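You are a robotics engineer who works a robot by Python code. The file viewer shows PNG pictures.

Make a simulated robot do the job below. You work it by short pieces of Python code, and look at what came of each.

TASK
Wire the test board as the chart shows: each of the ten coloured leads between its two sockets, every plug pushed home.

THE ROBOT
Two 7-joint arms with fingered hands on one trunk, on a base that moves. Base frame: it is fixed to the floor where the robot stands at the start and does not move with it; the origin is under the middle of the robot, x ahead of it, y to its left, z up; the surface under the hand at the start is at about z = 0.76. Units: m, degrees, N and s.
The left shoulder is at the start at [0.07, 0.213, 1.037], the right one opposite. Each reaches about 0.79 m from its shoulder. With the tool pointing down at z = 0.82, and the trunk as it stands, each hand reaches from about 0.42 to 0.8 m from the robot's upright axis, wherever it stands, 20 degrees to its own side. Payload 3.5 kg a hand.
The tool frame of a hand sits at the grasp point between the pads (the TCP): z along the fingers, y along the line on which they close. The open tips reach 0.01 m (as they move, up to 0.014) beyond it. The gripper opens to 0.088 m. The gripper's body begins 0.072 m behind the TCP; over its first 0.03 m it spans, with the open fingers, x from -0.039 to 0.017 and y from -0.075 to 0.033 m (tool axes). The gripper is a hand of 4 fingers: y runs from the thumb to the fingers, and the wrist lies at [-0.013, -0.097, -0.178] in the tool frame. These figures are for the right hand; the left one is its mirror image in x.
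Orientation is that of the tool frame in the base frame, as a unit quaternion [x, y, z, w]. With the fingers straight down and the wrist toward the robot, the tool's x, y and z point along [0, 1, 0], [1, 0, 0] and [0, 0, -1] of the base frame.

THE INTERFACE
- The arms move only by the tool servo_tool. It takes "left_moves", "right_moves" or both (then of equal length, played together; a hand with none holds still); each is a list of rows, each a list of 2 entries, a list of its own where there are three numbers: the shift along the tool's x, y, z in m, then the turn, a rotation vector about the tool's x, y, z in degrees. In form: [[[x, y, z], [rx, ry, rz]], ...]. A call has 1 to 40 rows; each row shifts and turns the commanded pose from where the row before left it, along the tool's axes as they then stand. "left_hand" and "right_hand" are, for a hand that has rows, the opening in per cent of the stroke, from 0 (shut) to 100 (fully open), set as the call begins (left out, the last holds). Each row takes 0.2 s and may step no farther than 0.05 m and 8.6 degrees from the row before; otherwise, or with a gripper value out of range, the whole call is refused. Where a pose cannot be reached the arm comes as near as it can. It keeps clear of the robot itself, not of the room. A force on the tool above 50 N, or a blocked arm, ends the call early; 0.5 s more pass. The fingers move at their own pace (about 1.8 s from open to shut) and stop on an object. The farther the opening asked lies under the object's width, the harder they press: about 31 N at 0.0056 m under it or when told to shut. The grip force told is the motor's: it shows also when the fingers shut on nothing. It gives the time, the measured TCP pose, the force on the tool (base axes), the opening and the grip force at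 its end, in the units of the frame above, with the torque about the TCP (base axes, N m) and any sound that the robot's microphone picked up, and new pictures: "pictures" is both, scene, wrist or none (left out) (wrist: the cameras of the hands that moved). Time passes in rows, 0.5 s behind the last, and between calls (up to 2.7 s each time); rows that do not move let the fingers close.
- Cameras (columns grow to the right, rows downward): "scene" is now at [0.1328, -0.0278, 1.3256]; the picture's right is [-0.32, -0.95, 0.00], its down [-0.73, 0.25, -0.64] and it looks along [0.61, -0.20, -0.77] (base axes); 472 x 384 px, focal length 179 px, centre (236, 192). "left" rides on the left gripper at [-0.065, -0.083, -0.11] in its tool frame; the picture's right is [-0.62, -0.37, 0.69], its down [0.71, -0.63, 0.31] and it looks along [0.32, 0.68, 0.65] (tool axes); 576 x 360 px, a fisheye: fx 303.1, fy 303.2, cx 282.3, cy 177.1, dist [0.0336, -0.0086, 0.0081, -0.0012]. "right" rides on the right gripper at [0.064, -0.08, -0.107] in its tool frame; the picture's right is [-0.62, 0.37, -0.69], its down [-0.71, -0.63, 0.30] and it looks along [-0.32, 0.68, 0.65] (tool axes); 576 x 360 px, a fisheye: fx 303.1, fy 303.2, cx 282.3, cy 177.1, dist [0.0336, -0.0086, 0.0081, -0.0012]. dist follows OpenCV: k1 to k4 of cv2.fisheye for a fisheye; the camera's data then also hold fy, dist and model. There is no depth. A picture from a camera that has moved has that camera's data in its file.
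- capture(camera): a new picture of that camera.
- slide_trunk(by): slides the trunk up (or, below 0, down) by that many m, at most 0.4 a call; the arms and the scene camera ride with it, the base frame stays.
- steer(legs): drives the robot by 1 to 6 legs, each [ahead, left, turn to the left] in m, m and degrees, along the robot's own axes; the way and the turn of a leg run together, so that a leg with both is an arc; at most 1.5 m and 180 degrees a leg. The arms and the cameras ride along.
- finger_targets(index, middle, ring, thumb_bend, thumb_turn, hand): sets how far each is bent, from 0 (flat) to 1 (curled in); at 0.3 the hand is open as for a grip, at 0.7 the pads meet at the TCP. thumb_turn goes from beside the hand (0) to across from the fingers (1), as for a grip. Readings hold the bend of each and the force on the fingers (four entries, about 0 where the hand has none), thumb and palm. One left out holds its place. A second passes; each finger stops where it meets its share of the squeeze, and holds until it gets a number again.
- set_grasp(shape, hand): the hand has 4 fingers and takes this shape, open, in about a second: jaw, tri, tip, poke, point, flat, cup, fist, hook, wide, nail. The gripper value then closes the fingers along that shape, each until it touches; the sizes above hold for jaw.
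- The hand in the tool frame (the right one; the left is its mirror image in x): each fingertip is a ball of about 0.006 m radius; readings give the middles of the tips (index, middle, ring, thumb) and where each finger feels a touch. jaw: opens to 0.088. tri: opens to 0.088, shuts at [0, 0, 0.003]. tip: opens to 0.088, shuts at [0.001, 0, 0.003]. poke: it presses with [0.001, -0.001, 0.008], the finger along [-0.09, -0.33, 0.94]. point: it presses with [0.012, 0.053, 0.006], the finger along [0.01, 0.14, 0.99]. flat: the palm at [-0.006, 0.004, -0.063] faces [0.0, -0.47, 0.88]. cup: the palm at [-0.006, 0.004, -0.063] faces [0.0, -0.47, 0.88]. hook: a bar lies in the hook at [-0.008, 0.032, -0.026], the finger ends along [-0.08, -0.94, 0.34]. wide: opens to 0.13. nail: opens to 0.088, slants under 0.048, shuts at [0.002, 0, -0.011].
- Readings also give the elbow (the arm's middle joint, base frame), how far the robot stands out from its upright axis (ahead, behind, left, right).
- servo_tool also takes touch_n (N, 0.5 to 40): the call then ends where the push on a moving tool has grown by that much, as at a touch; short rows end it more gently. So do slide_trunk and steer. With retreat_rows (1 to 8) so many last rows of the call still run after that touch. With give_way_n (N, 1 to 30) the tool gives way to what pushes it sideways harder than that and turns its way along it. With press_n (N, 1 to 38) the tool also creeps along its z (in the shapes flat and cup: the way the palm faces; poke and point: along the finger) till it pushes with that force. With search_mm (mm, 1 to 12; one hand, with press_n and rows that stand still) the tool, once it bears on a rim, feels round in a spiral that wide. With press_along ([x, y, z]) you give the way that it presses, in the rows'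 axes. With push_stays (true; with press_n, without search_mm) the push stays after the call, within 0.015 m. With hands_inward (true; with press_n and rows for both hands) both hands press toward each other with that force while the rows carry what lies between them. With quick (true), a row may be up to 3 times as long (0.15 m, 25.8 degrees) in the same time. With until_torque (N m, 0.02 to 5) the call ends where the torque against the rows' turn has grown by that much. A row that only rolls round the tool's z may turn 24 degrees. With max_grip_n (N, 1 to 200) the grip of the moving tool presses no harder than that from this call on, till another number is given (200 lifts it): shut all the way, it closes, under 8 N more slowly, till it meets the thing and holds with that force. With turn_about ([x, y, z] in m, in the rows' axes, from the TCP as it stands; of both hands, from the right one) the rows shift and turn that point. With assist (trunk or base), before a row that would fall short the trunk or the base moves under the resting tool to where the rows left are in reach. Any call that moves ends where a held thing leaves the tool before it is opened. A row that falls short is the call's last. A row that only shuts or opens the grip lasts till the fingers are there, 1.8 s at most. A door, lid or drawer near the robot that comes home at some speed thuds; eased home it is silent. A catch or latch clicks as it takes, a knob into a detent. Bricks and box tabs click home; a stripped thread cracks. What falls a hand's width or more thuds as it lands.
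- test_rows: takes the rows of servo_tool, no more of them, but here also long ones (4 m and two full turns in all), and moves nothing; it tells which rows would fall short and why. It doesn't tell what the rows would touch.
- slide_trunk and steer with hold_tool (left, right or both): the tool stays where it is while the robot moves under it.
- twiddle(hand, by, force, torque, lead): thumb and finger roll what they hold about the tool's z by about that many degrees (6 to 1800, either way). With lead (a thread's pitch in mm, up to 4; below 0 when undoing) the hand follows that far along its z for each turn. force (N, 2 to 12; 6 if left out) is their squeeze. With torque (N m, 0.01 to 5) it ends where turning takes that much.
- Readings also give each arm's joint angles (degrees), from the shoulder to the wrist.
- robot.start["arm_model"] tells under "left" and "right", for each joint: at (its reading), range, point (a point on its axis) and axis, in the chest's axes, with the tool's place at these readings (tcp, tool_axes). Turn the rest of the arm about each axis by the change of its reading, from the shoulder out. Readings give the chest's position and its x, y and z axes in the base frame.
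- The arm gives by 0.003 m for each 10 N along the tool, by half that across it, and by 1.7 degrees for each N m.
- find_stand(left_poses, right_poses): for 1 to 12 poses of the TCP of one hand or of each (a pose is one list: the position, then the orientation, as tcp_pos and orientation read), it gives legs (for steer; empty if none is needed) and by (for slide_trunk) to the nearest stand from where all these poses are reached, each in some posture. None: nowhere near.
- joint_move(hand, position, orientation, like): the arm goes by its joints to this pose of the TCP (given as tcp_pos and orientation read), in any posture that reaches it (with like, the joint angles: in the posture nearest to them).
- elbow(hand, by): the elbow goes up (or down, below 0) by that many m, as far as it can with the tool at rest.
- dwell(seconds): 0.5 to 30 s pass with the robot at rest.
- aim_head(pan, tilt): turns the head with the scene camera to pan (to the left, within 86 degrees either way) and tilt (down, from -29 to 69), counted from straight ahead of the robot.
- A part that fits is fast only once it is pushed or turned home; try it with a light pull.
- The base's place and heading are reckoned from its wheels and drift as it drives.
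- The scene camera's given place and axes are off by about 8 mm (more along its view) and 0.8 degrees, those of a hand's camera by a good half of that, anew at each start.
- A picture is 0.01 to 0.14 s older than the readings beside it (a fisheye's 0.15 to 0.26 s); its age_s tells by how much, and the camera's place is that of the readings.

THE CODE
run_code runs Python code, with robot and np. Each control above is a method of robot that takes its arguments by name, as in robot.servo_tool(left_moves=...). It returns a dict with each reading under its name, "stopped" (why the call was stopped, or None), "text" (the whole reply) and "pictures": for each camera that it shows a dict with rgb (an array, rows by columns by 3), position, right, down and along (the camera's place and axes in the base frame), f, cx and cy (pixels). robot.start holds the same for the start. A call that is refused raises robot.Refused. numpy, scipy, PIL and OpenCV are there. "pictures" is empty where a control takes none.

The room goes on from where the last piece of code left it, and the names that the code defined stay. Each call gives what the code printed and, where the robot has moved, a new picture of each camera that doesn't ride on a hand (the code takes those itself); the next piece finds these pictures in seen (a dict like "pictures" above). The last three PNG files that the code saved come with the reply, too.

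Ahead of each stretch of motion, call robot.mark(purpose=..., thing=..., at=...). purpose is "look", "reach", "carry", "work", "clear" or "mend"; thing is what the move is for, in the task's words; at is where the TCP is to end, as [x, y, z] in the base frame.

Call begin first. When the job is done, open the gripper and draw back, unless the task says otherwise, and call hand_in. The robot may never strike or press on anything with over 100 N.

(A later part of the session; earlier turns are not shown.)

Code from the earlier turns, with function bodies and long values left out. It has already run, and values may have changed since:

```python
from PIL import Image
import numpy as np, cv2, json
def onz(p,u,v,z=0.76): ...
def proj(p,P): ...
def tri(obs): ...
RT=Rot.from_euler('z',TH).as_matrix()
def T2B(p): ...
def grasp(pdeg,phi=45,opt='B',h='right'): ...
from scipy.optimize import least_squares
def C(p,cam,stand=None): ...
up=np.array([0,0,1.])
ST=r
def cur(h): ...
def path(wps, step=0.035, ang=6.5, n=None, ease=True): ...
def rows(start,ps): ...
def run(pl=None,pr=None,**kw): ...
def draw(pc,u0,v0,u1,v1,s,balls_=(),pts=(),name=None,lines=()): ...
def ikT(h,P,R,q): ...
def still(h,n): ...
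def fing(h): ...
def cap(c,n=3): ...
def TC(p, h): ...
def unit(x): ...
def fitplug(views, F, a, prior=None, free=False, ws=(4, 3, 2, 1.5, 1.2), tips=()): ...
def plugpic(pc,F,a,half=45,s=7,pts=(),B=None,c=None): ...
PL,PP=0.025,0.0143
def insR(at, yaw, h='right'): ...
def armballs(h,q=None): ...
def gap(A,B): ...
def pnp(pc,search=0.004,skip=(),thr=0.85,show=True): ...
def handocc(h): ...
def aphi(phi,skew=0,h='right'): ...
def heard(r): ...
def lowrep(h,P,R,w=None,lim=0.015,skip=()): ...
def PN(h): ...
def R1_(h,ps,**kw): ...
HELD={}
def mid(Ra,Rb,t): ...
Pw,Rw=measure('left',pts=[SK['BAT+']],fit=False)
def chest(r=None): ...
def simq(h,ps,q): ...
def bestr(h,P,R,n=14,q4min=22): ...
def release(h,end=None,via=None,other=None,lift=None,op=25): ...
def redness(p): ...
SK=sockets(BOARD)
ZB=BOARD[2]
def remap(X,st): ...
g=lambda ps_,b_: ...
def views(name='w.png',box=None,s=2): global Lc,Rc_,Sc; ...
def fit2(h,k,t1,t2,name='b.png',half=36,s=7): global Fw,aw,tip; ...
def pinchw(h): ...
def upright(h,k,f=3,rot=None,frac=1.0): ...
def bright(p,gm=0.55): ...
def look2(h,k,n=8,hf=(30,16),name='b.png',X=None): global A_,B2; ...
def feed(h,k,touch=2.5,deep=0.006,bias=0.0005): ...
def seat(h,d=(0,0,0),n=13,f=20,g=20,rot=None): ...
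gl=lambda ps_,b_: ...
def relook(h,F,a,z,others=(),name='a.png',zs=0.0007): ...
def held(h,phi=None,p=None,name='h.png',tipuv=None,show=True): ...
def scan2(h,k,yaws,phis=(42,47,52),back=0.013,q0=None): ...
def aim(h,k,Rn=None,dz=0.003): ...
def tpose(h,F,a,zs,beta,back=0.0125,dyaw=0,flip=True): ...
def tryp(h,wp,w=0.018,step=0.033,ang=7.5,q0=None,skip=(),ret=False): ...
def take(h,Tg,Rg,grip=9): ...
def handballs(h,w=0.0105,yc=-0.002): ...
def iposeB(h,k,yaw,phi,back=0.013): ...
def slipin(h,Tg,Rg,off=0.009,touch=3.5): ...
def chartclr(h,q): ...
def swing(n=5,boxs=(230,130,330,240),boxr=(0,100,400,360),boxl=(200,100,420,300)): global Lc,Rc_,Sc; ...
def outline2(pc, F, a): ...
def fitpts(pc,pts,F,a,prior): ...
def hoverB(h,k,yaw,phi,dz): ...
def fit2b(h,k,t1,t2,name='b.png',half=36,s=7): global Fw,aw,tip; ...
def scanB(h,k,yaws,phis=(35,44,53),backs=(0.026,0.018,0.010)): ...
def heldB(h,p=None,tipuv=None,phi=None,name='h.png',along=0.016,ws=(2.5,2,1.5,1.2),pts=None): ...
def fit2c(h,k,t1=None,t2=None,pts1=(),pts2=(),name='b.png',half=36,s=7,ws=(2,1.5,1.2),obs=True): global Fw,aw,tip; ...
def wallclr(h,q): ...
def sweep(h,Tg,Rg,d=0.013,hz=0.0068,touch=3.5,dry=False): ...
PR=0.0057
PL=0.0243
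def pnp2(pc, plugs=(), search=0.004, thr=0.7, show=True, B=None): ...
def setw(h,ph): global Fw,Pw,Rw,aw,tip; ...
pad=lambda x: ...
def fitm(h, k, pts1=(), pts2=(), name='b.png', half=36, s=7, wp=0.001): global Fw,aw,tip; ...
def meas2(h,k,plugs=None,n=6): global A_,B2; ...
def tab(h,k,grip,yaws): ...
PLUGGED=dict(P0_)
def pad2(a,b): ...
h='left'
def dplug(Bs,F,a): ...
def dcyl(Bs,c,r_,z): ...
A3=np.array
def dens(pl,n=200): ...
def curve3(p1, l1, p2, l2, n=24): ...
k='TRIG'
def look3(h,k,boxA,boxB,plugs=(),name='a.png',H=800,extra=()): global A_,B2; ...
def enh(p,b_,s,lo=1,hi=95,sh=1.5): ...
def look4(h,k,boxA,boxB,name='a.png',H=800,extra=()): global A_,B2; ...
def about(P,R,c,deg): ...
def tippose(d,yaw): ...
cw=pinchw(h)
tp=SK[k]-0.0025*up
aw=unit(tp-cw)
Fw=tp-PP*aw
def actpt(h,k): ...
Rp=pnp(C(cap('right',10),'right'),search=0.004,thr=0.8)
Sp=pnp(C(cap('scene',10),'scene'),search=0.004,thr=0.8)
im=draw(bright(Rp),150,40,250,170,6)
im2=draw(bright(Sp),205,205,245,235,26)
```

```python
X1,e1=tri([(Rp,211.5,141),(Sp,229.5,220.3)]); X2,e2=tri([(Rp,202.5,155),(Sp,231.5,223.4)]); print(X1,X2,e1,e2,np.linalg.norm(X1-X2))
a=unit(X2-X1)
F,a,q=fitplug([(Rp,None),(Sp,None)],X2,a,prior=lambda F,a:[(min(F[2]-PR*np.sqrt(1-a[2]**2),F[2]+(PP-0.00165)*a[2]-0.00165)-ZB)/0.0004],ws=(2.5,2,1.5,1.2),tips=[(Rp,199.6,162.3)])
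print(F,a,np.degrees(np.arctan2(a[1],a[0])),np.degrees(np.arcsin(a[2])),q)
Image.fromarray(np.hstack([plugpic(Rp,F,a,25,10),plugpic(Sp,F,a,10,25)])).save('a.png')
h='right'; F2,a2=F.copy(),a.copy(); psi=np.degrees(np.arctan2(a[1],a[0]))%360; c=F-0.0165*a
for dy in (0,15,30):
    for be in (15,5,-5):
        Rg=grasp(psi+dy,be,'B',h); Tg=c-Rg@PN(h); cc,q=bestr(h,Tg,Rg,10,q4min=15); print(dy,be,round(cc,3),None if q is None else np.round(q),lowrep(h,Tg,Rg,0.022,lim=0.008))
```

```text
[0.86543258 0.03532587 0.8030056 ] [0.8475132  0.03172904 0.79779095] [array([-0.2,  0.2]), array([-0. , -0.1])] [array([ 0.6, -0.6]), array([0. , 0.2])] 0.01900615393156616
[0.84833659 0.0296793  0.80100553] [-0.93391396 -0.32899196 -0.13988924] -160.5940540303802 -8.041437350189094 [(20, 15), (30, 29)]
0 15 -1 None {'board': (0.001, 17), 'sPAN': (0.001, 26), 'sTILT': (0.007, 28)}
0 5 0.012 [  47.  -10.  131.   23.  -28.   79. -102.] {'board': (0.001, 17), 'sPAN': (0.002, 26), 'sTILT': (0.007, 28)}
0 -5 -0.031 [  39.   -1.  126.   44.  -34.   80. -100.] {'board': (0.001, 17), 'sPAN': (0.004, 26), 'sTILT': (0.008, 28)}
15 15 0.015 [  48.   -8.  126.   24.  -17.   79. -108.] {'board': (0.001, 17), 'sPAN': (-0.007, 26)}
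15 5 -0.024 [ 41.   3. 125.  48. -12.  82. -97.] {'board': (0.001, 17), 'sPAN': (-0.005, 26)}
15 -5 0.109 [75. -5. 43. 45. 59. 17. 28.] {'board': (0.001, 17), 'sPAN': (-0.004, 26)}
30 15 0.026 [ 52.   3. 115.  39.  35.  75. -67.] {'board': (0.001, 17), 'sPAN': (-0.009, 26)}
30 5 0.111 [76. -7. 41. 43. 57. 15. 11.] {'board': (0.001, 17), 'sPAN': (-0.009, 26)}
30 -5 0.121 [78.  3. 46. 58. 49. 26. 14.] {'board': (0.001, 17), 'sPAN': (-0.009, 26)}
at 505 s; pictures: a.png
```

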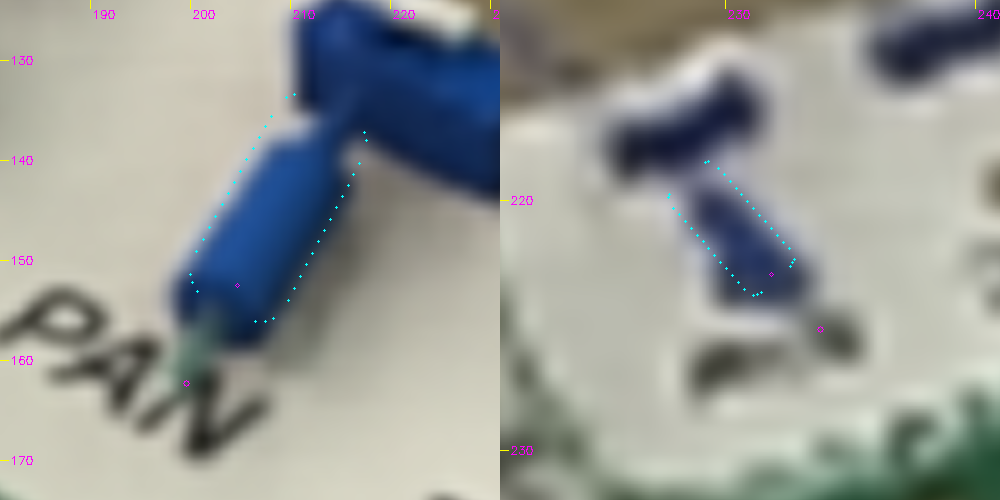

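```python
c=A3([0.858,0.033,0.805]); Rg=grasp(212,2,'B','right'); Pg=c-Rg@PN('right')+0.035*up
P,R=cur('right'); wr=[(P,R),(A3([0.81,-0.05,0.895]),mid(R,Rg,0.5)),(Pg+A3([-0.004,-0.008,0.022]),mid(R,Rg,0.93)),(Pg,Rg)]
psr,Qr=tryp('right',wr,ret=True)
Pl,Rl=cur('left'); Po=A3([0.722,0.223,0.874]); Ro=insR(aphi(45,0,'left'),-30); via=[(A3([0.815,0.19,0.885]),Ro)]
P1=Pl+0.006*up; psl,Ql=tryp('left',[(P1,Rl),(P1-0.012*Rl[:,2]+0.016*up,Rl)]+via+[(Po,Ro)],ret=True,step=0.02)
print(min(gap(armballs('right',Qr[min(len(Qr)-1,i)]),armballs('left',Ql[min(len(Ql)-1,max(0,i-2))])) for i in range(20)), gap(armballs('right',Qr[-1]),armballs('left',Ql[-1])))
print(robot.test_rows(right_moves=rows(cur('right'),psr+[(Pg-0.035*up,Rg)]))['text'][:200])
```

```text
12 rows {} {} end [71. -2. 75. 37. 74. 36.  9.] lim [ 89.  21.  70.  35.   9.  75. 112.] dq 19 
12 rows {} {'V+': 0.011, 'GND': 0.009, 'TRIG': 0.005} end [  95.   -7.  -15.  101.  -71.   20. -142.] lim [ 74.  14. 132.  43.  13.  95.  30.] dq 8 
0.09386273463501046 0.118345131747637
every row is in reach
right fingertips at the last pose, as now bent (base frame): [[0.839, -0.223, 0.803], [0.826, -0.206, 0.833], [0.813, -0.208, 0.841], [0.83, -0.19, 0.804]]
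at 505 s; pictures: scene
```

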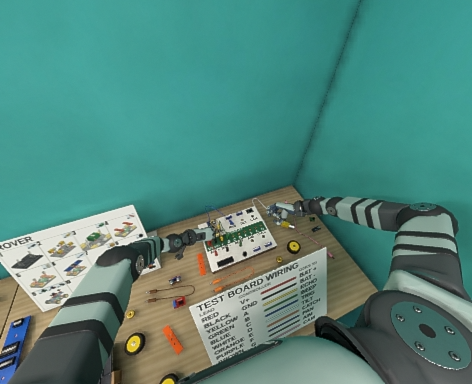

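```python
pl_=release('left',end=(Po,Ro),via=via)
pr_=[cur('right')]*2+path(wr,step=0.03,ang=6.5); pl_,pr_=pad2(pl_,pr_)
robot.mark(purpose='reach',thing='second blue plug (left hand draws clear)',at=list(T2B(Pg-0.035*up)))
r=run(pl=pl_,pr=pr_,left_hand=25)
views('a.png',box=(190,190,310,275))
```

```text
t 506.2 stopped None base [0.3424, 0.1114, -18.5] chest [0.3423, 0.1076, 1.2672]
left T [0.8563 0.1403 0.8022] F [-1.1, -3.6, 4.3] w 0.0032 gf 30.9 q [74.4, -8.5, -5.6, 48.2, -49.3, 11.5, -111.8] elbT [0.646 0.354 1.16 ]
  err left [ 0.7 -0.9 -9.5] [1.  0.6 0.2]
left ff [30.5, 0.0, 0.0, 0.1, 26.0, 0.0] tips [-0.003, 0.0089, -0.0089] [0.0027, -0.0089, -0.0112] ['left_touch: [[-0.0036, 0.0061, -0.0048], -, -, [0.002, -0.0064, -0.0088]]']
t 510.5 stopped None base [0.3423, 0.1115, -18.5] chest [0.3442, 0.1101, 1.263]
left T [0.7222 0.227  0.8689] F [0.0, -0.2, 0.5] w 0.0223 gf 0.1 q [95.3, -4.2, -12.3, 103.0, -68.9, 18.4, -145.8] elbT [0.671 0.38  1.263]
right T [0.858  0.031  0.8296] F [0.5, -0.6, 0.8] w 0.0214 gf 0.1 q [73.0, -0.6, 73.3, 41.9, 75.9, 35.6, 12.5] elbT [6.370e-01 1.000e-03 1.167e+00]
  err left [ 0.2  4.  -5.1] [ 0.1 -0.2 -0.3]
  err right [1.2 1.  0.3] [0.  0.1 0.2]
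at 510 s; pictures: scene, a.png
```

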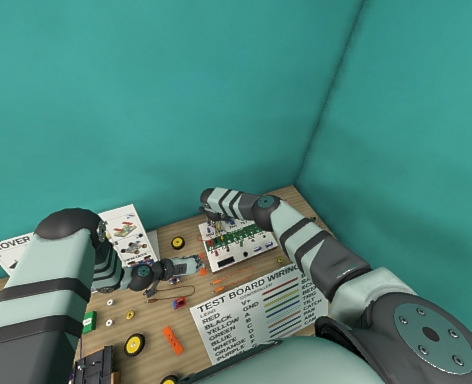

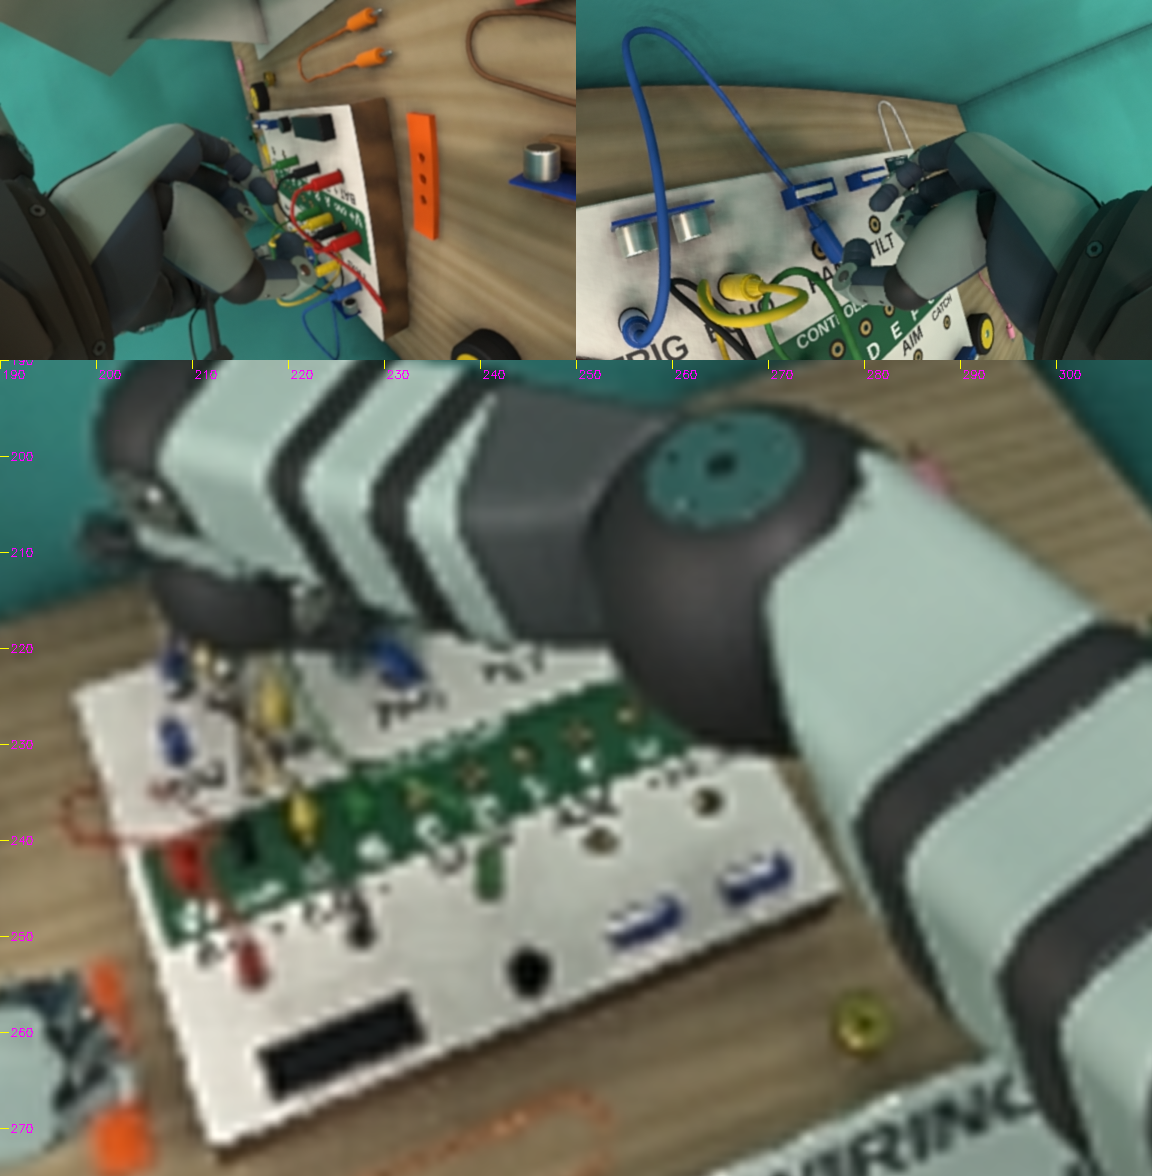

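```python
h='right'; ph=cap(h,8); A_=pnp(C(ph,h),search=0.004,thr=0.8); P,R=cur(h); t=TC(ph,h)
Rw=np.column_stack([A_['right'],A_['down'],A_['along']])@np.column_stack([t['right'],t['down'],t['along']]).T; Pw=A_['position']-Rw@t['position']; dP=Pw-P; print(dP)
X1,e1=tri([(A_,243.5,229),(Rp,211.8,140.5)]); X2,e2=tri([(A_,258.5,254),(Rp,202.6,154.5)]); print(X1,X2,e1,e2,np.linalg.norm(X1-X2))
F,a,q=fitplug([(A_,handocc(h)),(Rp,None)],X2,unit(X2-X1),ws=(2.5,2,1.5,1.2),tips=[(Rp,199.6,162.3)])
print(F,a,np.degrees(np.arctan2(a[1],a[0]))%360,np.degrees(np.arcsin(a[2])),q,'tip z',(F+PP*a)[2]-ZB)
Image.fromarray(np.hstack([plugpic(Rp,F,a,25,12),plugpic(A_,F,a,50,6)])).save('a.png')
```

```text
pnp 5 rms 0.08 [-1.1  1.4 -2. ] [ 0.05 -0.   -0.13]
[-0.0005078  0.0015612  0.0002389]
[0.86453005 0.03509328 0.80397338] [0.84520878 0.02896373 0.80113266] [array([ 0.6, -2. ]), array([-1. ,  0.5])] [array([-0.3,  1.2]), array([ 0.6, -0.3])] 0.020468327877799033
[0.84468481 0.02730324 0.80110743] [-0.91728944 -0.39022034 -0.07942401] 203.0451874648482 -4.555458690359907 [(19, 19), (18, 17)] tip z 0.004052470757800797
at 510 s; pictures: a.png
```

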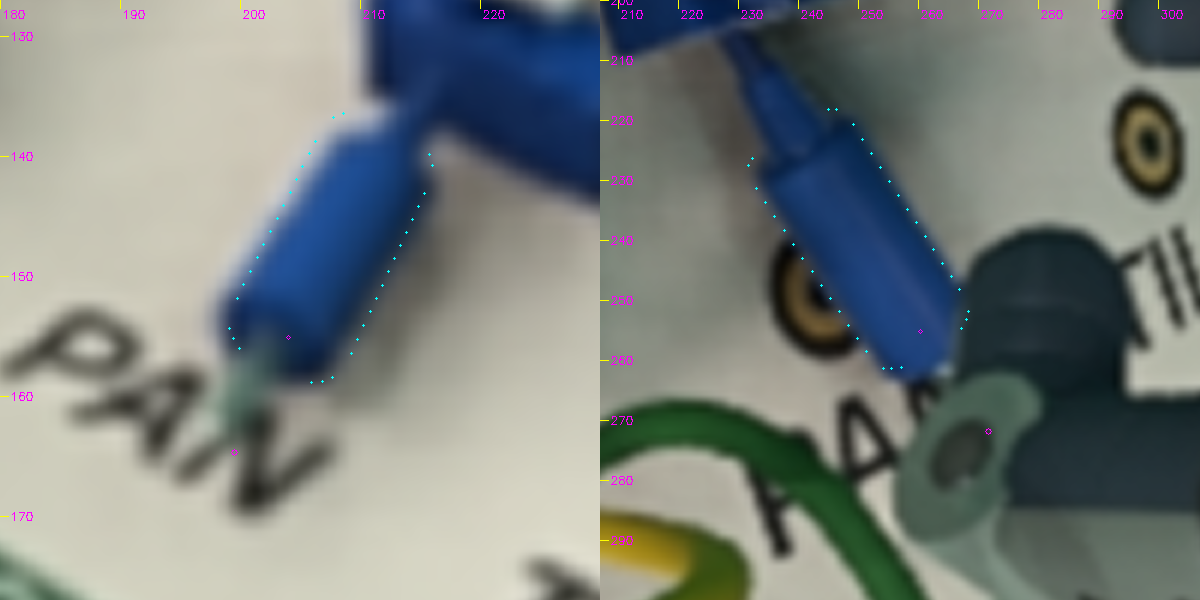

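```python
c=F-0.015*a; c[2]=ZB+0.0066
for hd,be in ((212,2),(208,8),(212,12),(208,16),(205,20)):
    Rg=grasp(hd,be,'B',h); Tg=c-dP*A3([1,1,0])-Rg@PN(h); ps=path([(P,R),(Tg+0.015*up,Rg),(Tg,Rg)],step=0.012)
    q,e=ikT(h,Tg,Rg,A3(ST['right_joint angles']))
    print(hd,be,lowrep(h,Tg+dP,Rg,0.022,lim=0.008),np.round(q),round(e,4),robot.test_rows(right_moves=rows(cur(h),ps))['text'][:120].split('\n')[0])
```

```text
212 2 {'board': (0.0, 17), 'sPAN': (0.002, 26), 'sTILT': (0.008, 28)} [68. -5. 71. 30. 67. 34.  5.] 0.0 every row is in reach
208 8 {'board': (0.0, 17), 'sPAN': (0.003, 28), 'sTILT': (0.007, 28)} [ 63. -13. 101.   4.  53.  55. -30.] 0.0001 every row is in reach
212 12 {'board': (0.0, 17), 'sPAN': (0.0, 26)} [ 62. -13. 107.   4.  48.  60. -41.] 0.0001 every row is in reach
208 16 {'board': (0.0, 17), 'sPAN': (0.001, 28), 'sTILT': (0.007, 28)} [ 58. -11. 123.  10.  25.  76. -66.] 0.0001 every row is in reach
205 20 {'board': (0.0, 17), 'sPAN': (0.001, 28), 'sTILT': (0.007, 28)} [ 52.  -8. 128.  22.  -0.  88. -90.] 0.0092 right hand would fall short: row 5, 6 (row 5: the arm is stretched; short by 0.007 m and 0.0 degrees; the last pose is i
at 510 s; pictures: scene
```

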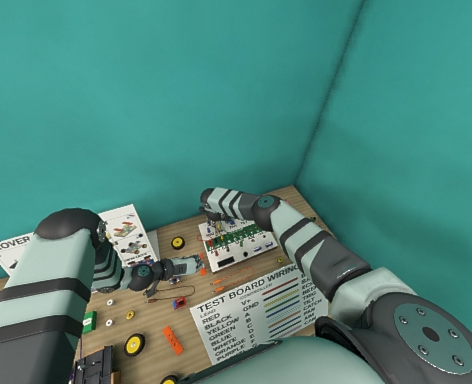

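```python
Rg=grasp(211,3,'B',h); Tg=c-dP*A3([1,1,0])-Rg@PN(h)
ok=take(h,Tg,Rg,grip=12)
if ok: heldB(h,phi=8,along=0.015)
```

```text
t 513.1 stopped stopped in row 10 (right hand): the force on the tool changed by as much as was asked; the commanded pose now lies on the row's line, as far along as the tool got base [0.3423, 0.1115, -18.5] chest [0.3442, 0.1104, 1.263]
right T [0.8581 0.0291 0.7913] F [-0.3, -0.2, 1.3] w 0.0223 gf 0.0 q [67.4, -6.9, 70.4, 26.2, 68.3, 32.9, 5.2] elbT [0.626 0.038 1.142]
  err right [0.4 0.6 7.5] [ 0.  -0.2 -0.3]
touch z of pinch 0.802 vs plan 0.8025
right ff [0.7, 0.0, 0.1, 0.0, 0.2, 0.0] tips [0.0014, 0.0165, -0.0109] [0.0009, -0.0179, -0.0104] ['right_touch: [[0.0044, 0.014, -0.0054], -, -, -]']
t 515.0 stopped None base [0.3423, 0.1115, -18.5] chest [0.3437, 0.1106, 1.263]
right T [0.8562 0.0277 0.7905] F [0.5, 0.0, 2.7] w 0.0082 gf 12.3 q [67.2, -7.1, 70.3, 25.5, 68.0, 32.8, 4.9] elbT [0.622 0.034 1.14 ]
  err right [-1.9 -1.4 -0.8] [-0.1 -0.  -0.1]
right ff [13.5, 0.1, 0.1, 0.1, 9.8, 0.0] tips [0.0039, 0.0078, -0.0105] [0.0015, -0.0118, -0.0124] ['right_touch: [[0.0052, 0.0063, -0.0096], -, -, [0.0024, -0.0075, -0.0127]]']
phiB 11.6 skew 5.7 off 0.5 along 15.2 [(14, 14)]
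at 515 s; pictures: scene, h.png
```

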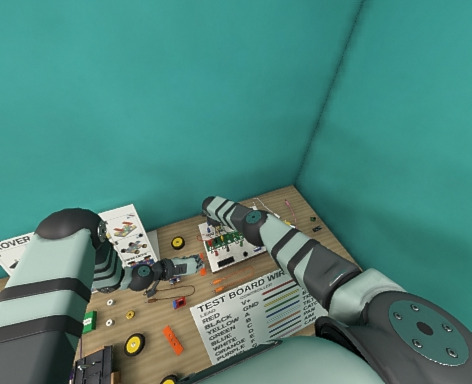

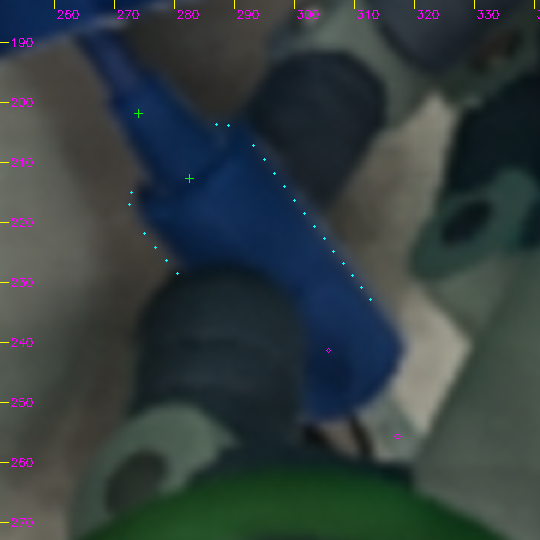

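```python
k='C'
im=draw(bright(Rp),90,80,200,230,5.2,pts=[SK[k],SK[k]+0.04*up]); im2=draw(bright(Sp),212,212,252,251,20,pts=[SK[k],SK[k]+0.04*up])
Image.fromarray(np.hstack([im[:779],im2[:779]])).save('a.png')
```

```text
at 515 s; pictures: a.png
```

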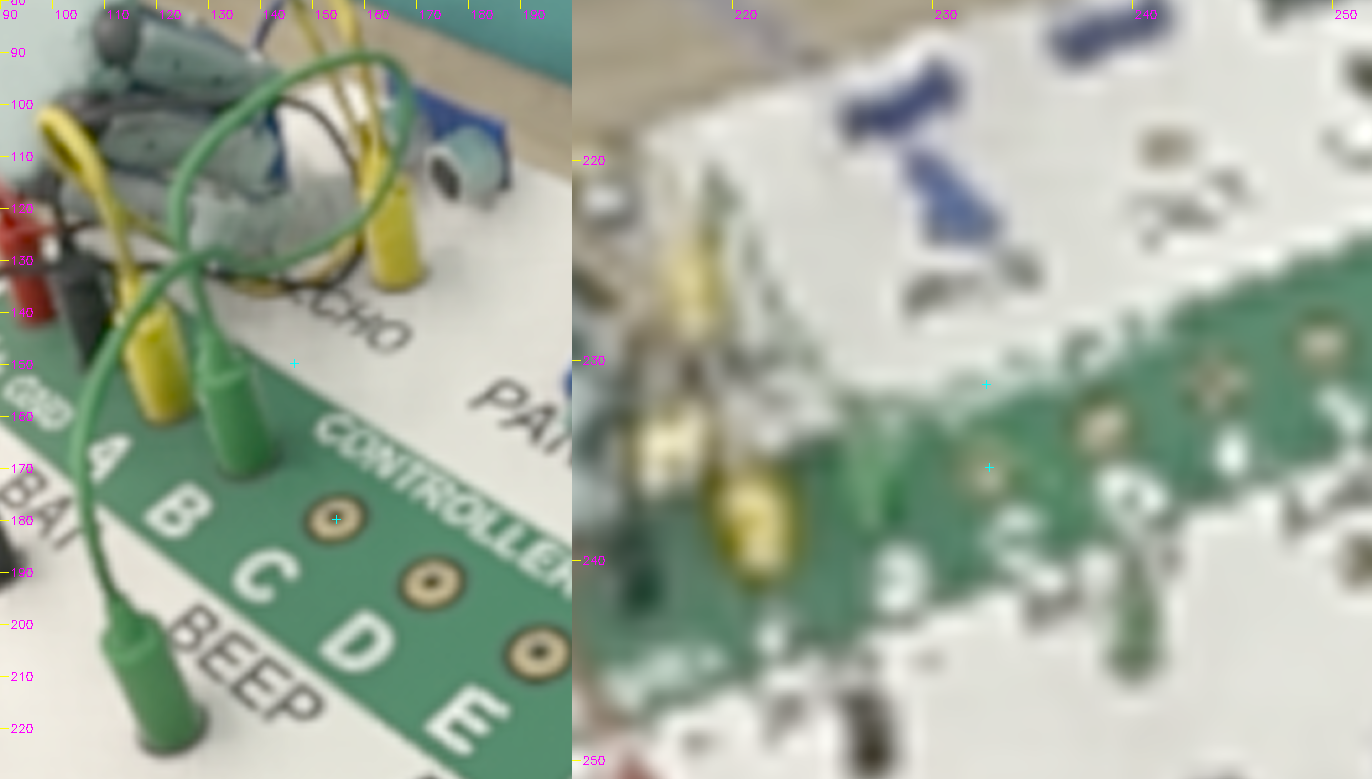

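```python
YAW=103; Ph,Rh=hoverB(h,k,YAW,31,0.010); P,R=cur(h)
wp=[(P,R),(P+A3([-0.008,-0.005,0.022]),mid(R,Rh,0.05)),(A3([0.82,-0.005,0.84]),mid(R,Rh,0.45)),(Ph+A3([0.004,-0.03,0.012]),mid(R,Rh,0.95)),(Ph+A3([0,-0.006,0.004]),Rh)]
ps,Q=tryp(h,wp,w=0.012,step=0.022,ret=True); ps+=[(Ph,Rh),(Ph,Rh)]
print(lowrep(h,Ph,Rh,0.012),Rh@HELD[h][1]); t=robot.test_rows(right_moves=rows(cur(h),ps))['text']; print(t[:100])
if t.startswith('every') and min(chartclr(h,q)[0] for q in Q)>0.012:
    robot.mark(purpose='carry',thing='second blue plug to socket C',at=list(T2B(Ph)))
    r=R1_(h,ps); fing(h); meas2(h,k,('BEEP','BAT-'))
```

```text
15 rows {'chart': 0.01} {'board': 0.011, 'sPAN': 0.011, 'BEEP': 0.012} end [ 58.  41.  62.  66. -22. -29. -41.] lim [ 91.  22.  76.  38.  13.  77. 131.] dq 18 
{'B': (0.01, 24), 'BEEP': (0.014, 19)} [ 0.17207252 -0.30014648 -0.93824471]
every row is in reach
right fingertips at the last pose, as now bent (base frame): [[0.777, -0.161,
at 515 s; pictures: scene
```

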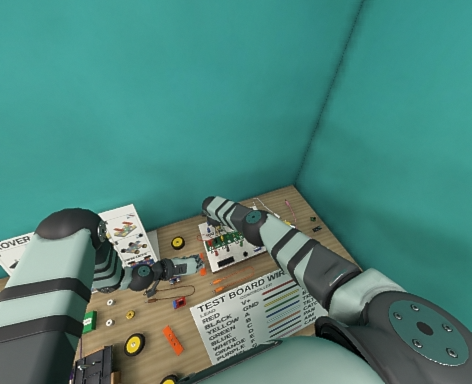

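```python
for YAW,phh in ((95,33),(103,34),(112,31),(112,34),(120,33)):
    Ph,Rh=hoverB(h,k,YAW,phh,0.010)
    wp=[(P,R),(P+A3([-0.008,-0.005,0.022]),mid(R,Rh,0.05)),(A3([0.82,-0.005,0.84]),mid(R,Rh,0.45)),(Ph+A3([0.004,-0.03,0.012]),mid(R,Rh,0.95)),(Ph+A3([0,-0.006,0.004]),Rh)]
    print(YAW,phh,end=' '); ps,Q=tryp(h,wp,w=0.012,step=0.022,ret=True); q,e=ikT(h,Ph-0.012*up,Rh,Q[-1]); print('    low',chartclr(h,q)[0],lowrep(h,Ph-0.012*up,Rh,0.012,skip=('board',)))
```

```text
95 33 14 rows {'chart': 0.005} {'board': 0.011, 'sPAN': 0.011, 'BEEP': 0.013} end [ 60.  43.  58.  74. -25. -16. -39.] lim [ 91.  22.  76.  38.  13.  76. 133.] dq 18 
    low -0.002 {'B': (0.008, 24), 'BEEP': (0.011, 19)}
103 34 15 rows {'chart': 0.015} {'board': 0.011, 'sPAN': 0.011, 'B': 0.014, 'BEEP': 0.012} end [ 61.  41.  61.  69. -20. -25. -43.] lim [ 91.  22.  76.  37.  13.  77. 129.] dq 17 
    low 0.008 {'B': (0.006, 24), 'BEEP': (0.011, 19)}
112 31 16 rows {'chart': 0.018} {'board': 0.011, 'sPAN': 0.011, 'BEEP': 0.011} end [ 58.  37.  66.  58. -16. -42. -45.] lim [ 91.  22.  76.  38.  14.  73. 127.] dq 17 
    low 0.008 {'B': (0.006, 24), 'BEEP': (0.009, 17)}
112 34 16 rows {'chart': 0.025} {'board': 0.011, 'sPAN': 0.011, 'B': 0.013, 'BEEP': 0.011} end [ 60.  38.  64.  62. -14. -38. -47.] lim [ 90.  22.  76.  38.  13.  77. 125.] dq 17 
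    low 0.015 {'B': (0.004, 24), 'BEEP': (0.009, 17)}
120 33 16 rows {'chart': 0.031} {'board': 0.012, 'sPAN': 0.011, 'B': 0.013, 'BEEP': 0.011} end [ 60.  34.  66.  52. -10. -50. -51.] lim [ 90.  23.  76.  38.  13.  65. 121.] dq 18 
    low 0.02 {'B': (0.004, 24), 'BEEP': (0.009, 17)}
at 515 s; pictures: none, as the robot has not moved
```

```python
YAW=115; Ph,Rh=hoverB(h,k,YAW,31,0.010)
wp=[(P,R),(P+A3([-0.008,-0.005,0.022]),mid(R,Rh,0.05)),(A3([0.82,-0.005,0.84]),mid(R,Rh,0.45)),(Ph+A3([0.004,-0.03,0.012]),mid(R,Rh,0.95)),(Ph+A3([0,-0.006,0.004]),Rh)]
ps,Q=tryp(h,wp,w=0.012,step=0.022,ret=True); ps+=[(Ph,Rh),(Ph,Rh)]
t=robot.test_rows(right_moves=rows(cur(h),ps))['text']; print(t[:30])
if t.startswith('every'):
    robot.mark(purpose='carry',thing='second blue plug to socket C',at=list(T2B(Ph)))
    r=R1_(h,ps); fing(h); print(chartclr(h,A3(ST['right_joint angles']))); meas2(h,k,('BEEP','BAT-'))
```

```text
16 rows {'chart': 0.021} {'board': 0.012, 'sPAN': 0.011, 'B': 0.014, 'BEEP': 0.011} end [ 58.  36.  66.  55. -14. -46. -46.] lim [ 91.  23.  76.  38.  13.  69. 126.] dq 18 
every row is in reach
right fi
t 516.6 stopped stopped in row 6 (right hand): the held thing left the tool; the commanded pose is now the measured one base [0.3422, 0.1114, -18.5] chest [0.3457, 0.1106, 1.2631]
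right T [0.8346 0.0067 0.8319] F [0.4, 0.4, -0.2] w 0.0 gf 6.4 q [78.5, 27.5, 67.6, 82.5, 52.7, 35.7, 3.8] elbT [ 0.617 -0.142  1.197]
  err right [ 54.  -55.4   6.8] [-49.5  14.9 -57.3]
right ff [0.0, 0.0, 0.0, 0.1, 0.0, 0.1] tips [0.003, 0.004, -0.0101] [0.0021, -0.006, -0.0115] []
(0.127, 4, array([ 0.568, -0.114,  1.211,  0.062]))
pnp2 ['C', 'D', 'E', 'PAN'] [ 0.1  1.  -0.2] [ 0.03 -0.11 -0.09]
pose diff [-1.6  0.1 -1. ]
pnp 3 rms 0.13 [-1.  -1.3  1.3] [ 0.03  0.01 -0.01]
tip rel socket mm [ 28.2 -61.   35.2] axis [-0.561 -0.736 -0.38 ]
at 517 s; pictures: scene, b.png
```

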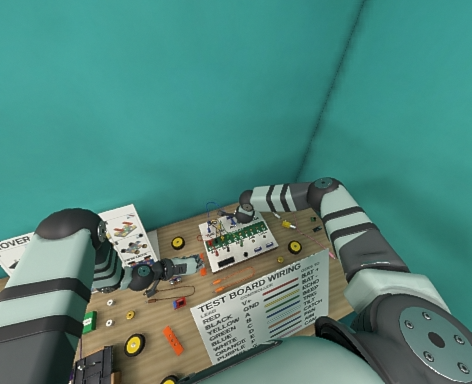

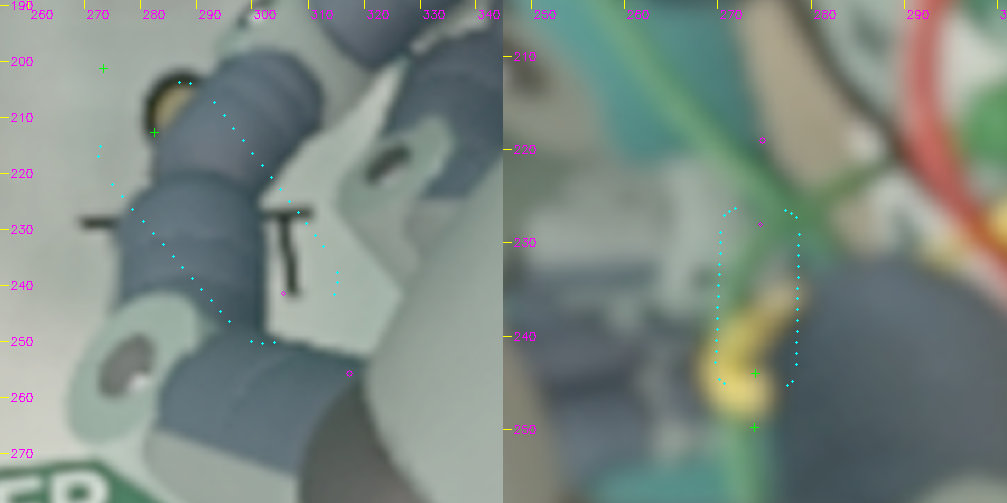

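```python
print(heard(r))
views('a.png',box=(190,190,310,275))
```

```text
[]
at 517 s; pictures: a.png
```

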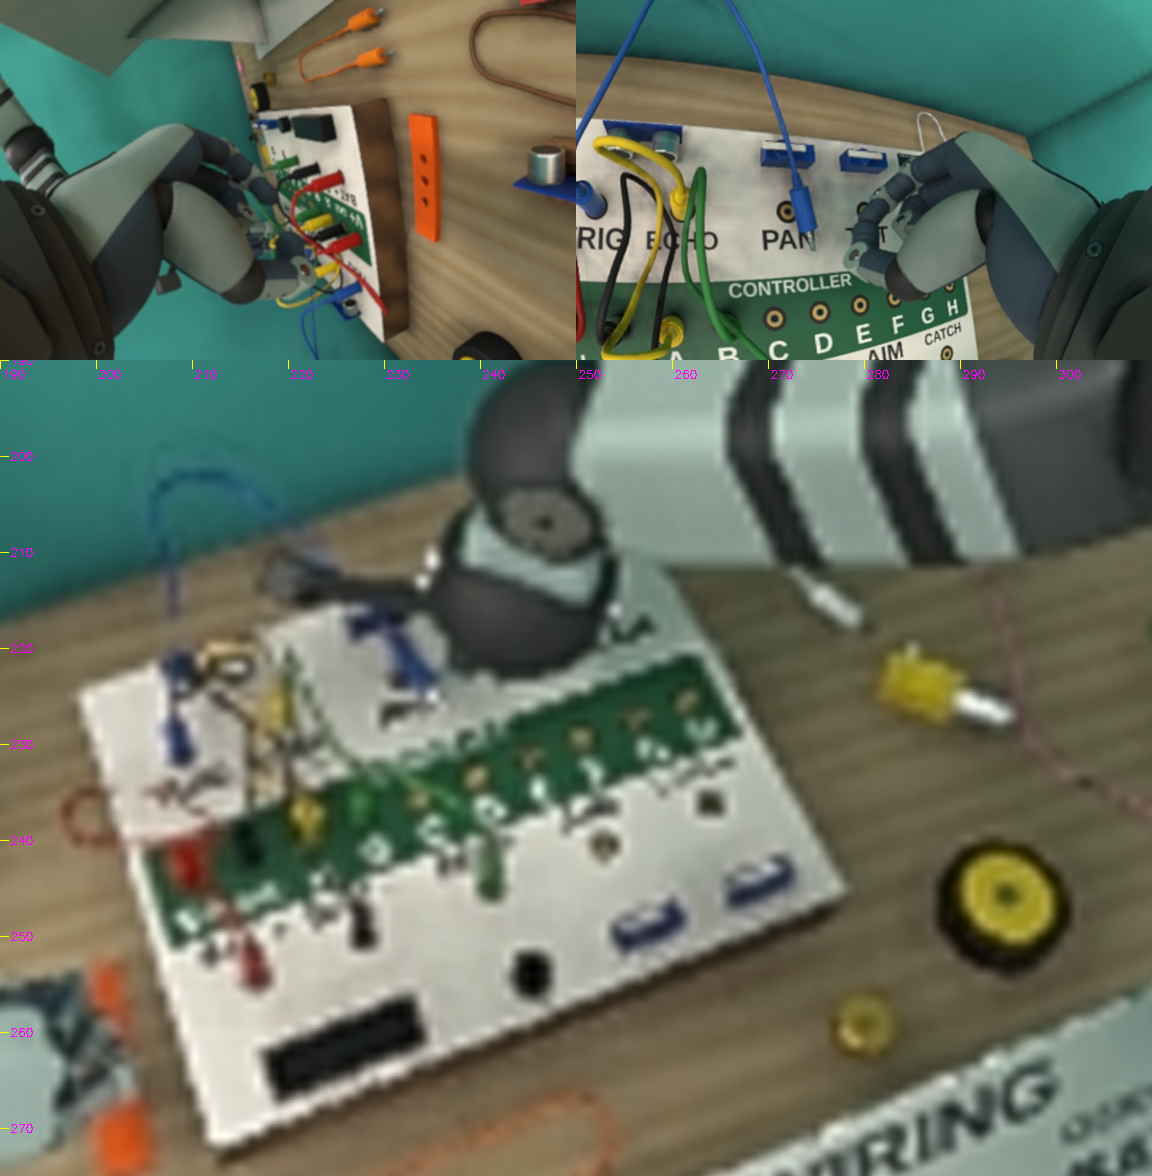

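```python
ph=cap(h,8); A_=pnp(C(ph,h),search=0.004,thr=0.8); P,R=cur(h); t=TC(ph,h); Sp=pnp(C(cap('scene',10),'scene'),search=0.004,thr=0.8)
Rw=np.column_stack([A_['right'],A_['down'],A_['along']])@np.column_stack([t['right'],t['down'],t['along']]).T; Pw=A_['position']-Rw@t['position']; dP=Pw-P; print(dP)
F0=onz(A_,232,229,ZB+PR); E0=onz(A_,224,198,ZB+PR+0.003)
F,a,q=fitplug([(A_,None)],F0,unit(F0-E0),ws=(3,2,1.5,1.2),tips=[(A_,236.5,249.5)],prior=lambda F,a:[(min(F[2]-PR*np.sqrt(1-a[2]**2),F[2]+(PP-0.00165)*a[2]-0.00165)-ZB)/0.0004,(a[2]+0.1)/0.3])
psi=np.degrees(np.arctan2(a[1],a[0]))%360; print(F,psi,np.degrees(np.arcsin(a[2])),q)
Image.fromarray(np.hstack([plugpic(A_,F,a,50,6),plugpic(Sp,F,a,12,25)])).save('a.png')
c=F-0.015*a; print(c); c[2]=ZB+0.0062
for hd,be in ((psi+5,0),(psi+10,4),(psi+10,8),(psi+16,8),(psi+16,14)):
    Rg=grasp(hd,be,'B',h); Tg=c-dP*A3([1,1,0])-Rg@PN(h); ps=path([(P,R),(Tg+0.025*up,Rg),(Tg,Rg)],step=0.012)
    Q,W_,bad=simq(h,ps,ST['right_joint angles'])
    print(round(hd),be,lowrep(h,Tg+dP,Rg,0.022,lim=0.008),np.round(Q[-1]),round(bad,4),robot.test_rows(right_moves=rows(cur(h),ps))['text'][:120].split('\n')[0])
```

```text
pnp 3 rms 0.10 [-0.1  1.1 -0.1] [ 0.03 -0.12 -0.19]
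pnp 5 rms 0.08 [-0.1 -0.1  0. ] [ 0.05 -0.05 -0.03]
[-0.00157704  0.00014662 -0.00110237]
[0.84037567 0.02328448 0.80050378] 199.16719804089018 -21.558445840944106 [(26, 24)]
[0.85355296 0.02786484 0.80601553]
204 0 {'board': (-0.002, 17)} [67. -7. 70. 25. 69. 31. 12.] 0.0001 every row is in reach
209 4 {'board': (-0.002, 17), 'sTILT': (0.006, 28)} [ 67. -10.  67.  20.  69.  29.   5.] 0.0001 every row is in reach
209 8 {'board': (-0.002, 17), 'sPAN': (0.008, 28), 'sTILT': (0.005, 28)} [ 64. -14.  91.   3.  59.  46. -22.] 0.0002 every row is in reach
215 8 {'board': (-0.002, 17), 'sPAN': (0.004, 28), 'sTILT': (0.005, 28)} [ 67. -11.  65.  19.  68.  27.  -2.] 0.0002 every row is in reach
215 14 {'board': (-0.002, 17), 'sPAN': (0.003, 28), 'sTILT': (0.005, 28)} [ 63. -13. 101.   4.  53.  55. -39.] 0.0002 every row is in reach
at 517 s; pictures: scene, a.png
```

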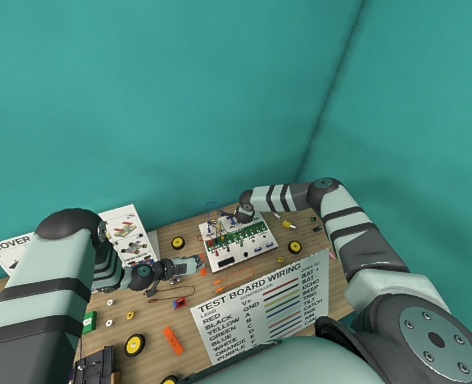

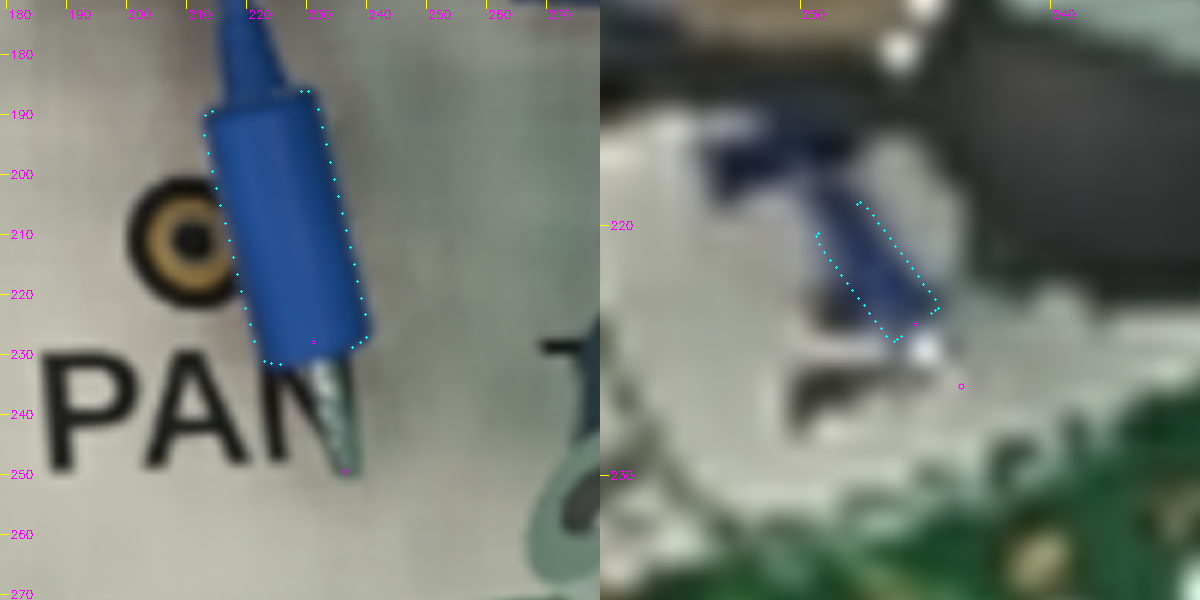

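```python
A1=A_; c=F-0.015*a; Rg=grasp(psi+7,3,'B',h); Tg=c-dP*A3([1,1,0])-Rg@PN(h)
robot.mark(purpose='mend',thing='pick the slipped blue plug up again',at=list(T2B(Tg)))
ps=path([(P,R),(Tg+0.03*up,mid(R,Rg,0.9)),(Tg+0.016*up,Rg)],step=0.012); r=R1_(h,ps+[ps[-1]],right_hand=25)
ph=cap(h,8); A_=pnp2(C(ph,h),plugs=('ECHO','TRIG')); P,R=cur(h); t=TC(ph,h)
Rw=np.column_stack([A_['right'],A_['down'],A_['along']])@np.column_stack([t['right'],t['down'],t['along']]).T; Pw=A_['position']-Rw@t['position']; dP=Pw-P; print(dP)
F,a,q=fitplug([(A1,None),(A_,handocc(h))],F,a,ws=(3,2,1.5,1.2),tips=[(A1,236.5,249.5)],prior=lambda F,a:[(min(F[2]-PR*np.sqrt(1-a[2]**2),F[2]+(PP-0.00165)*a[2]-0.00165)-ZB)/0.0006])
print(F,np.degrees(np.arctan2(a[1],a[0]))%360,np.degrees(np.arcsin(a[2])),q,F-0.015*a)
Image.fromarray(np.hstack([plugpic(A1,F,a,50,6),plugpic(A_,F,a,50,6,B=handocc(h))])).save('a.png')
```

```text
t 518.9 stopped None base [0.3423, 0.1115, -18.5] chest [0.3436, 0.1112, 1.264]
right T [0.8533 0.0247 0.8127] F [-0.5, 0.1, 0.6] w 0.0223 gf 0.1 q [70.5, -6.8, 68.7, 28.5, 74.5, 29.3, 12.8] elbT [0.628 0.035 1.156]
  err right [-0.3  0.   1.4] [0.1 0.2 0.1]
pnp2 ['C', 'D', 'AIM', 'CATCH', 'PAN'] [-1.3  1.4 -1.9] [ 0.22 -0.03 -0.18]
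[-0.00047115  0.00177484 -0.00035824]
[0.84051307 0.02301846 0.79989981] 198.82819487936402 -21.180206412984063 [(27, 27), (8, 6)] [0.85375138 0.02753242 0.80531934]
at 519 s; pictures: scene, a.png
```

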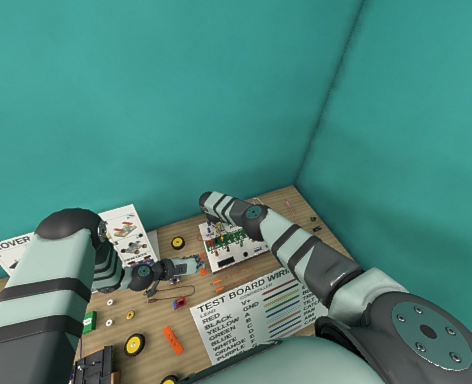

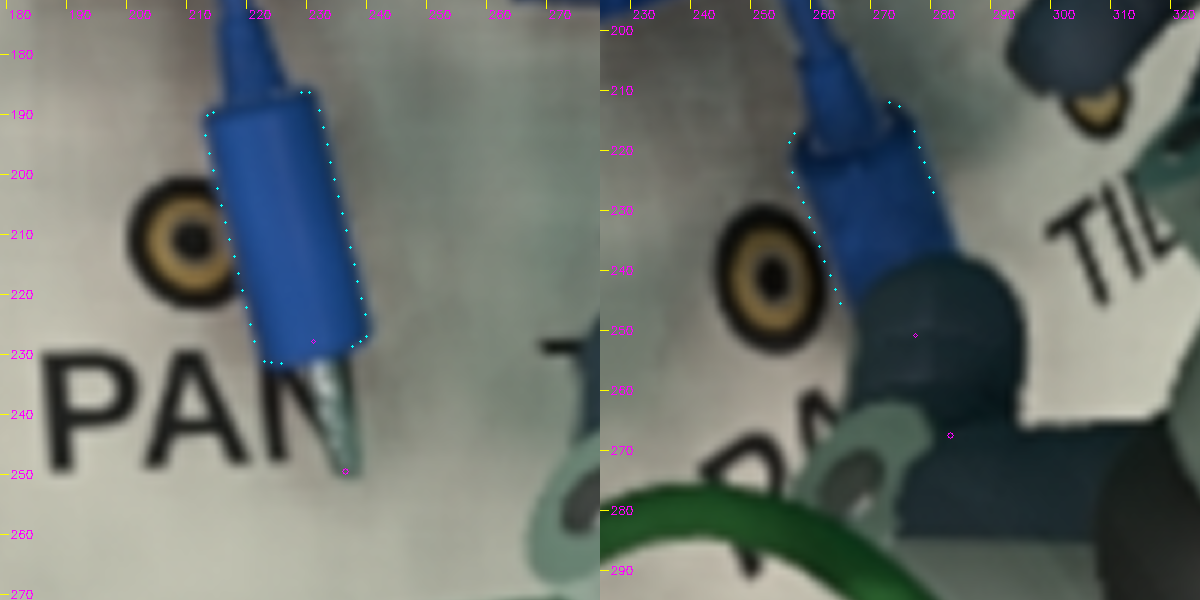

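```python
c=F-0.015*a+A3([0,0.0007,0]); c[2]=ZB+0.009; Tg=c-dP-Rg@PN(h); P,R=cur(h)
ps=path([(P,R),(Tg,Rg)],step=0.005); r=R1_(h,ps+[ps[-1]])
e=cur(h)[0]-Tg; print('off mm',np.round(e*1e3,1))
if abs(e[2])<0.0016:
    r=R1_(h,still(h,3),right_hand=0,max_grip_n=7); fing(h); heldB(h,phi=24,along=0.015)
```

```text
t 521.0 stopped None base [0.3423, 0.1115, -18.5] chest [0.3435, 0.111, 1.264]
right T [0.8525 0.0238 0.7933] F [-0.3, 0.3, -0.3] w 0.0223 gf 0.0 q [67.2, -9.9, 67.1, 20.6, 70.1, 28.2, 8.8] elbT [0.617 0.051 1.143]
  err right [-0.1  0.3 -1.3] [-0.  -0.1 -0.1]
off mm [-0.1  0.3 -1.3]
t 522.9 stopped None base [0.3423, 0.1115, -18.5] chest [0.3435, 0.1112, 1.264]
right T [0.8525 0.0239 0.7937] F [0.8, -0.3, 0.4] w 0.0051 gf 6.8 q [67.2, -9.9, 67.1, 20.5, 70.2, 28.2, 8.8] elbT [0.617 0.051 1.143]
  err right [-0.   0.1  0.4] [0. 0. 0.]
right ff [6.0, 0.0, 0.0, 0.0, 5.8, 0.1] tips [0.0022, 0.0071, -0.0093] [0.0024, -0.0117, -0.0118] ['right_touch: [[0.0019, 0.0045, -0.0125], -, -, [0.001, -0.0078, -0.0128]]']
phiB 16.9 skew -2.7 off -0.8 along 14.0 [(6, 6)]
at 523 s; pictures: scene, h.png
```

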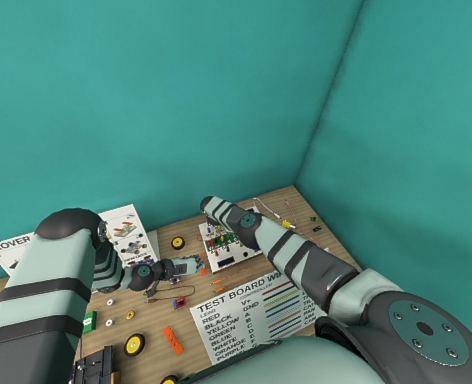

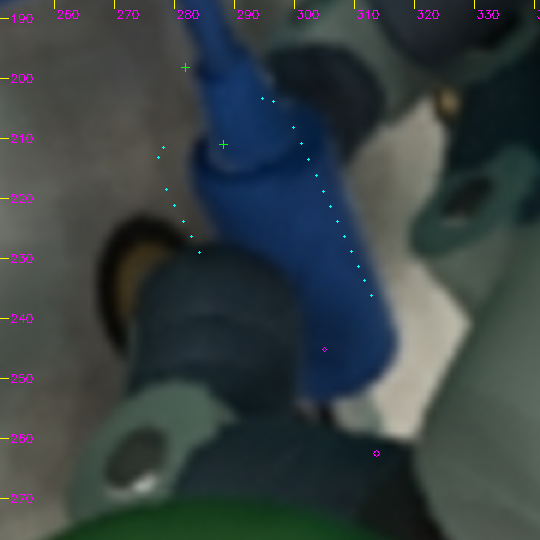

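```python
def heldP(h,pts,p=None,name='h.png',phi=None):
    # in-hand fit from picked axis points; the pinch fixes only the place along the pinch line
    p=p or cap(h,6); t=A3(ST[h+'_fingertips']); ln=unit(t[0]-t[3]); c=(t[0]+t[3])/2; pc=TC(p,h); F,a=HELD[h][:2]
    if phi is not None: a=aphi(180-phi,0,h); F=c+0.015*a
    F0=F.copy()
    def res(x):
        F_=x[:3]; a_=unit(x[3:6]); o=F_-((F_-c)@a_)*a_-c
        return np.r_[np.concatenate([(proj(pc,F_+s*a_)-A3(uv))/0.6 for s,uv in pts]),(o@ln)/0.0006,(a_@ln)/0.06,np.linalg.norm(x[3:6])-1,(F_-F0)/0.01]
    s_=least_squares(res,np.r_[F,a],x_scale=[1e-3]*3+[0.05]*3); F,a=s_.x[:3],unit(s_.x[3:6]); n=unit(np.cross(ln,a)); n*=np.sign(n[2])
    print('res',np.round(s_.fun[:2*len(pts)]*0.6,1),'phi %.1f skew %.1f off %.1f along %.1f'%(np.degrees(np.arctan2(a[2],abs(a[0]))),np.degrees(np.arcsin(a[1])),(F-c)@n*1e3,(F-c)@a*1e3))
    HELD[h]=(F,a,F-((F-c)@a)*a)
    if name: Image.fromarray(plugpic(pc,F,a,45,7,c=proj(pc,c+0.004*a),pts=[F-PL*a,F-(PL+0.0085)*a])).save(name)
heldP(h,[(-PL,(293,209.5)),(-PL-0.0085,(287.5,197)),(0,(308,245.5))],phi=22)
```

```text
res [ 0.2  0.8 -0.2 -0.6 -0.1 -0.2] phi 19.1 skew -3.5 off -4.3 along 13.8
at 523 s; pictures: h.png
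```

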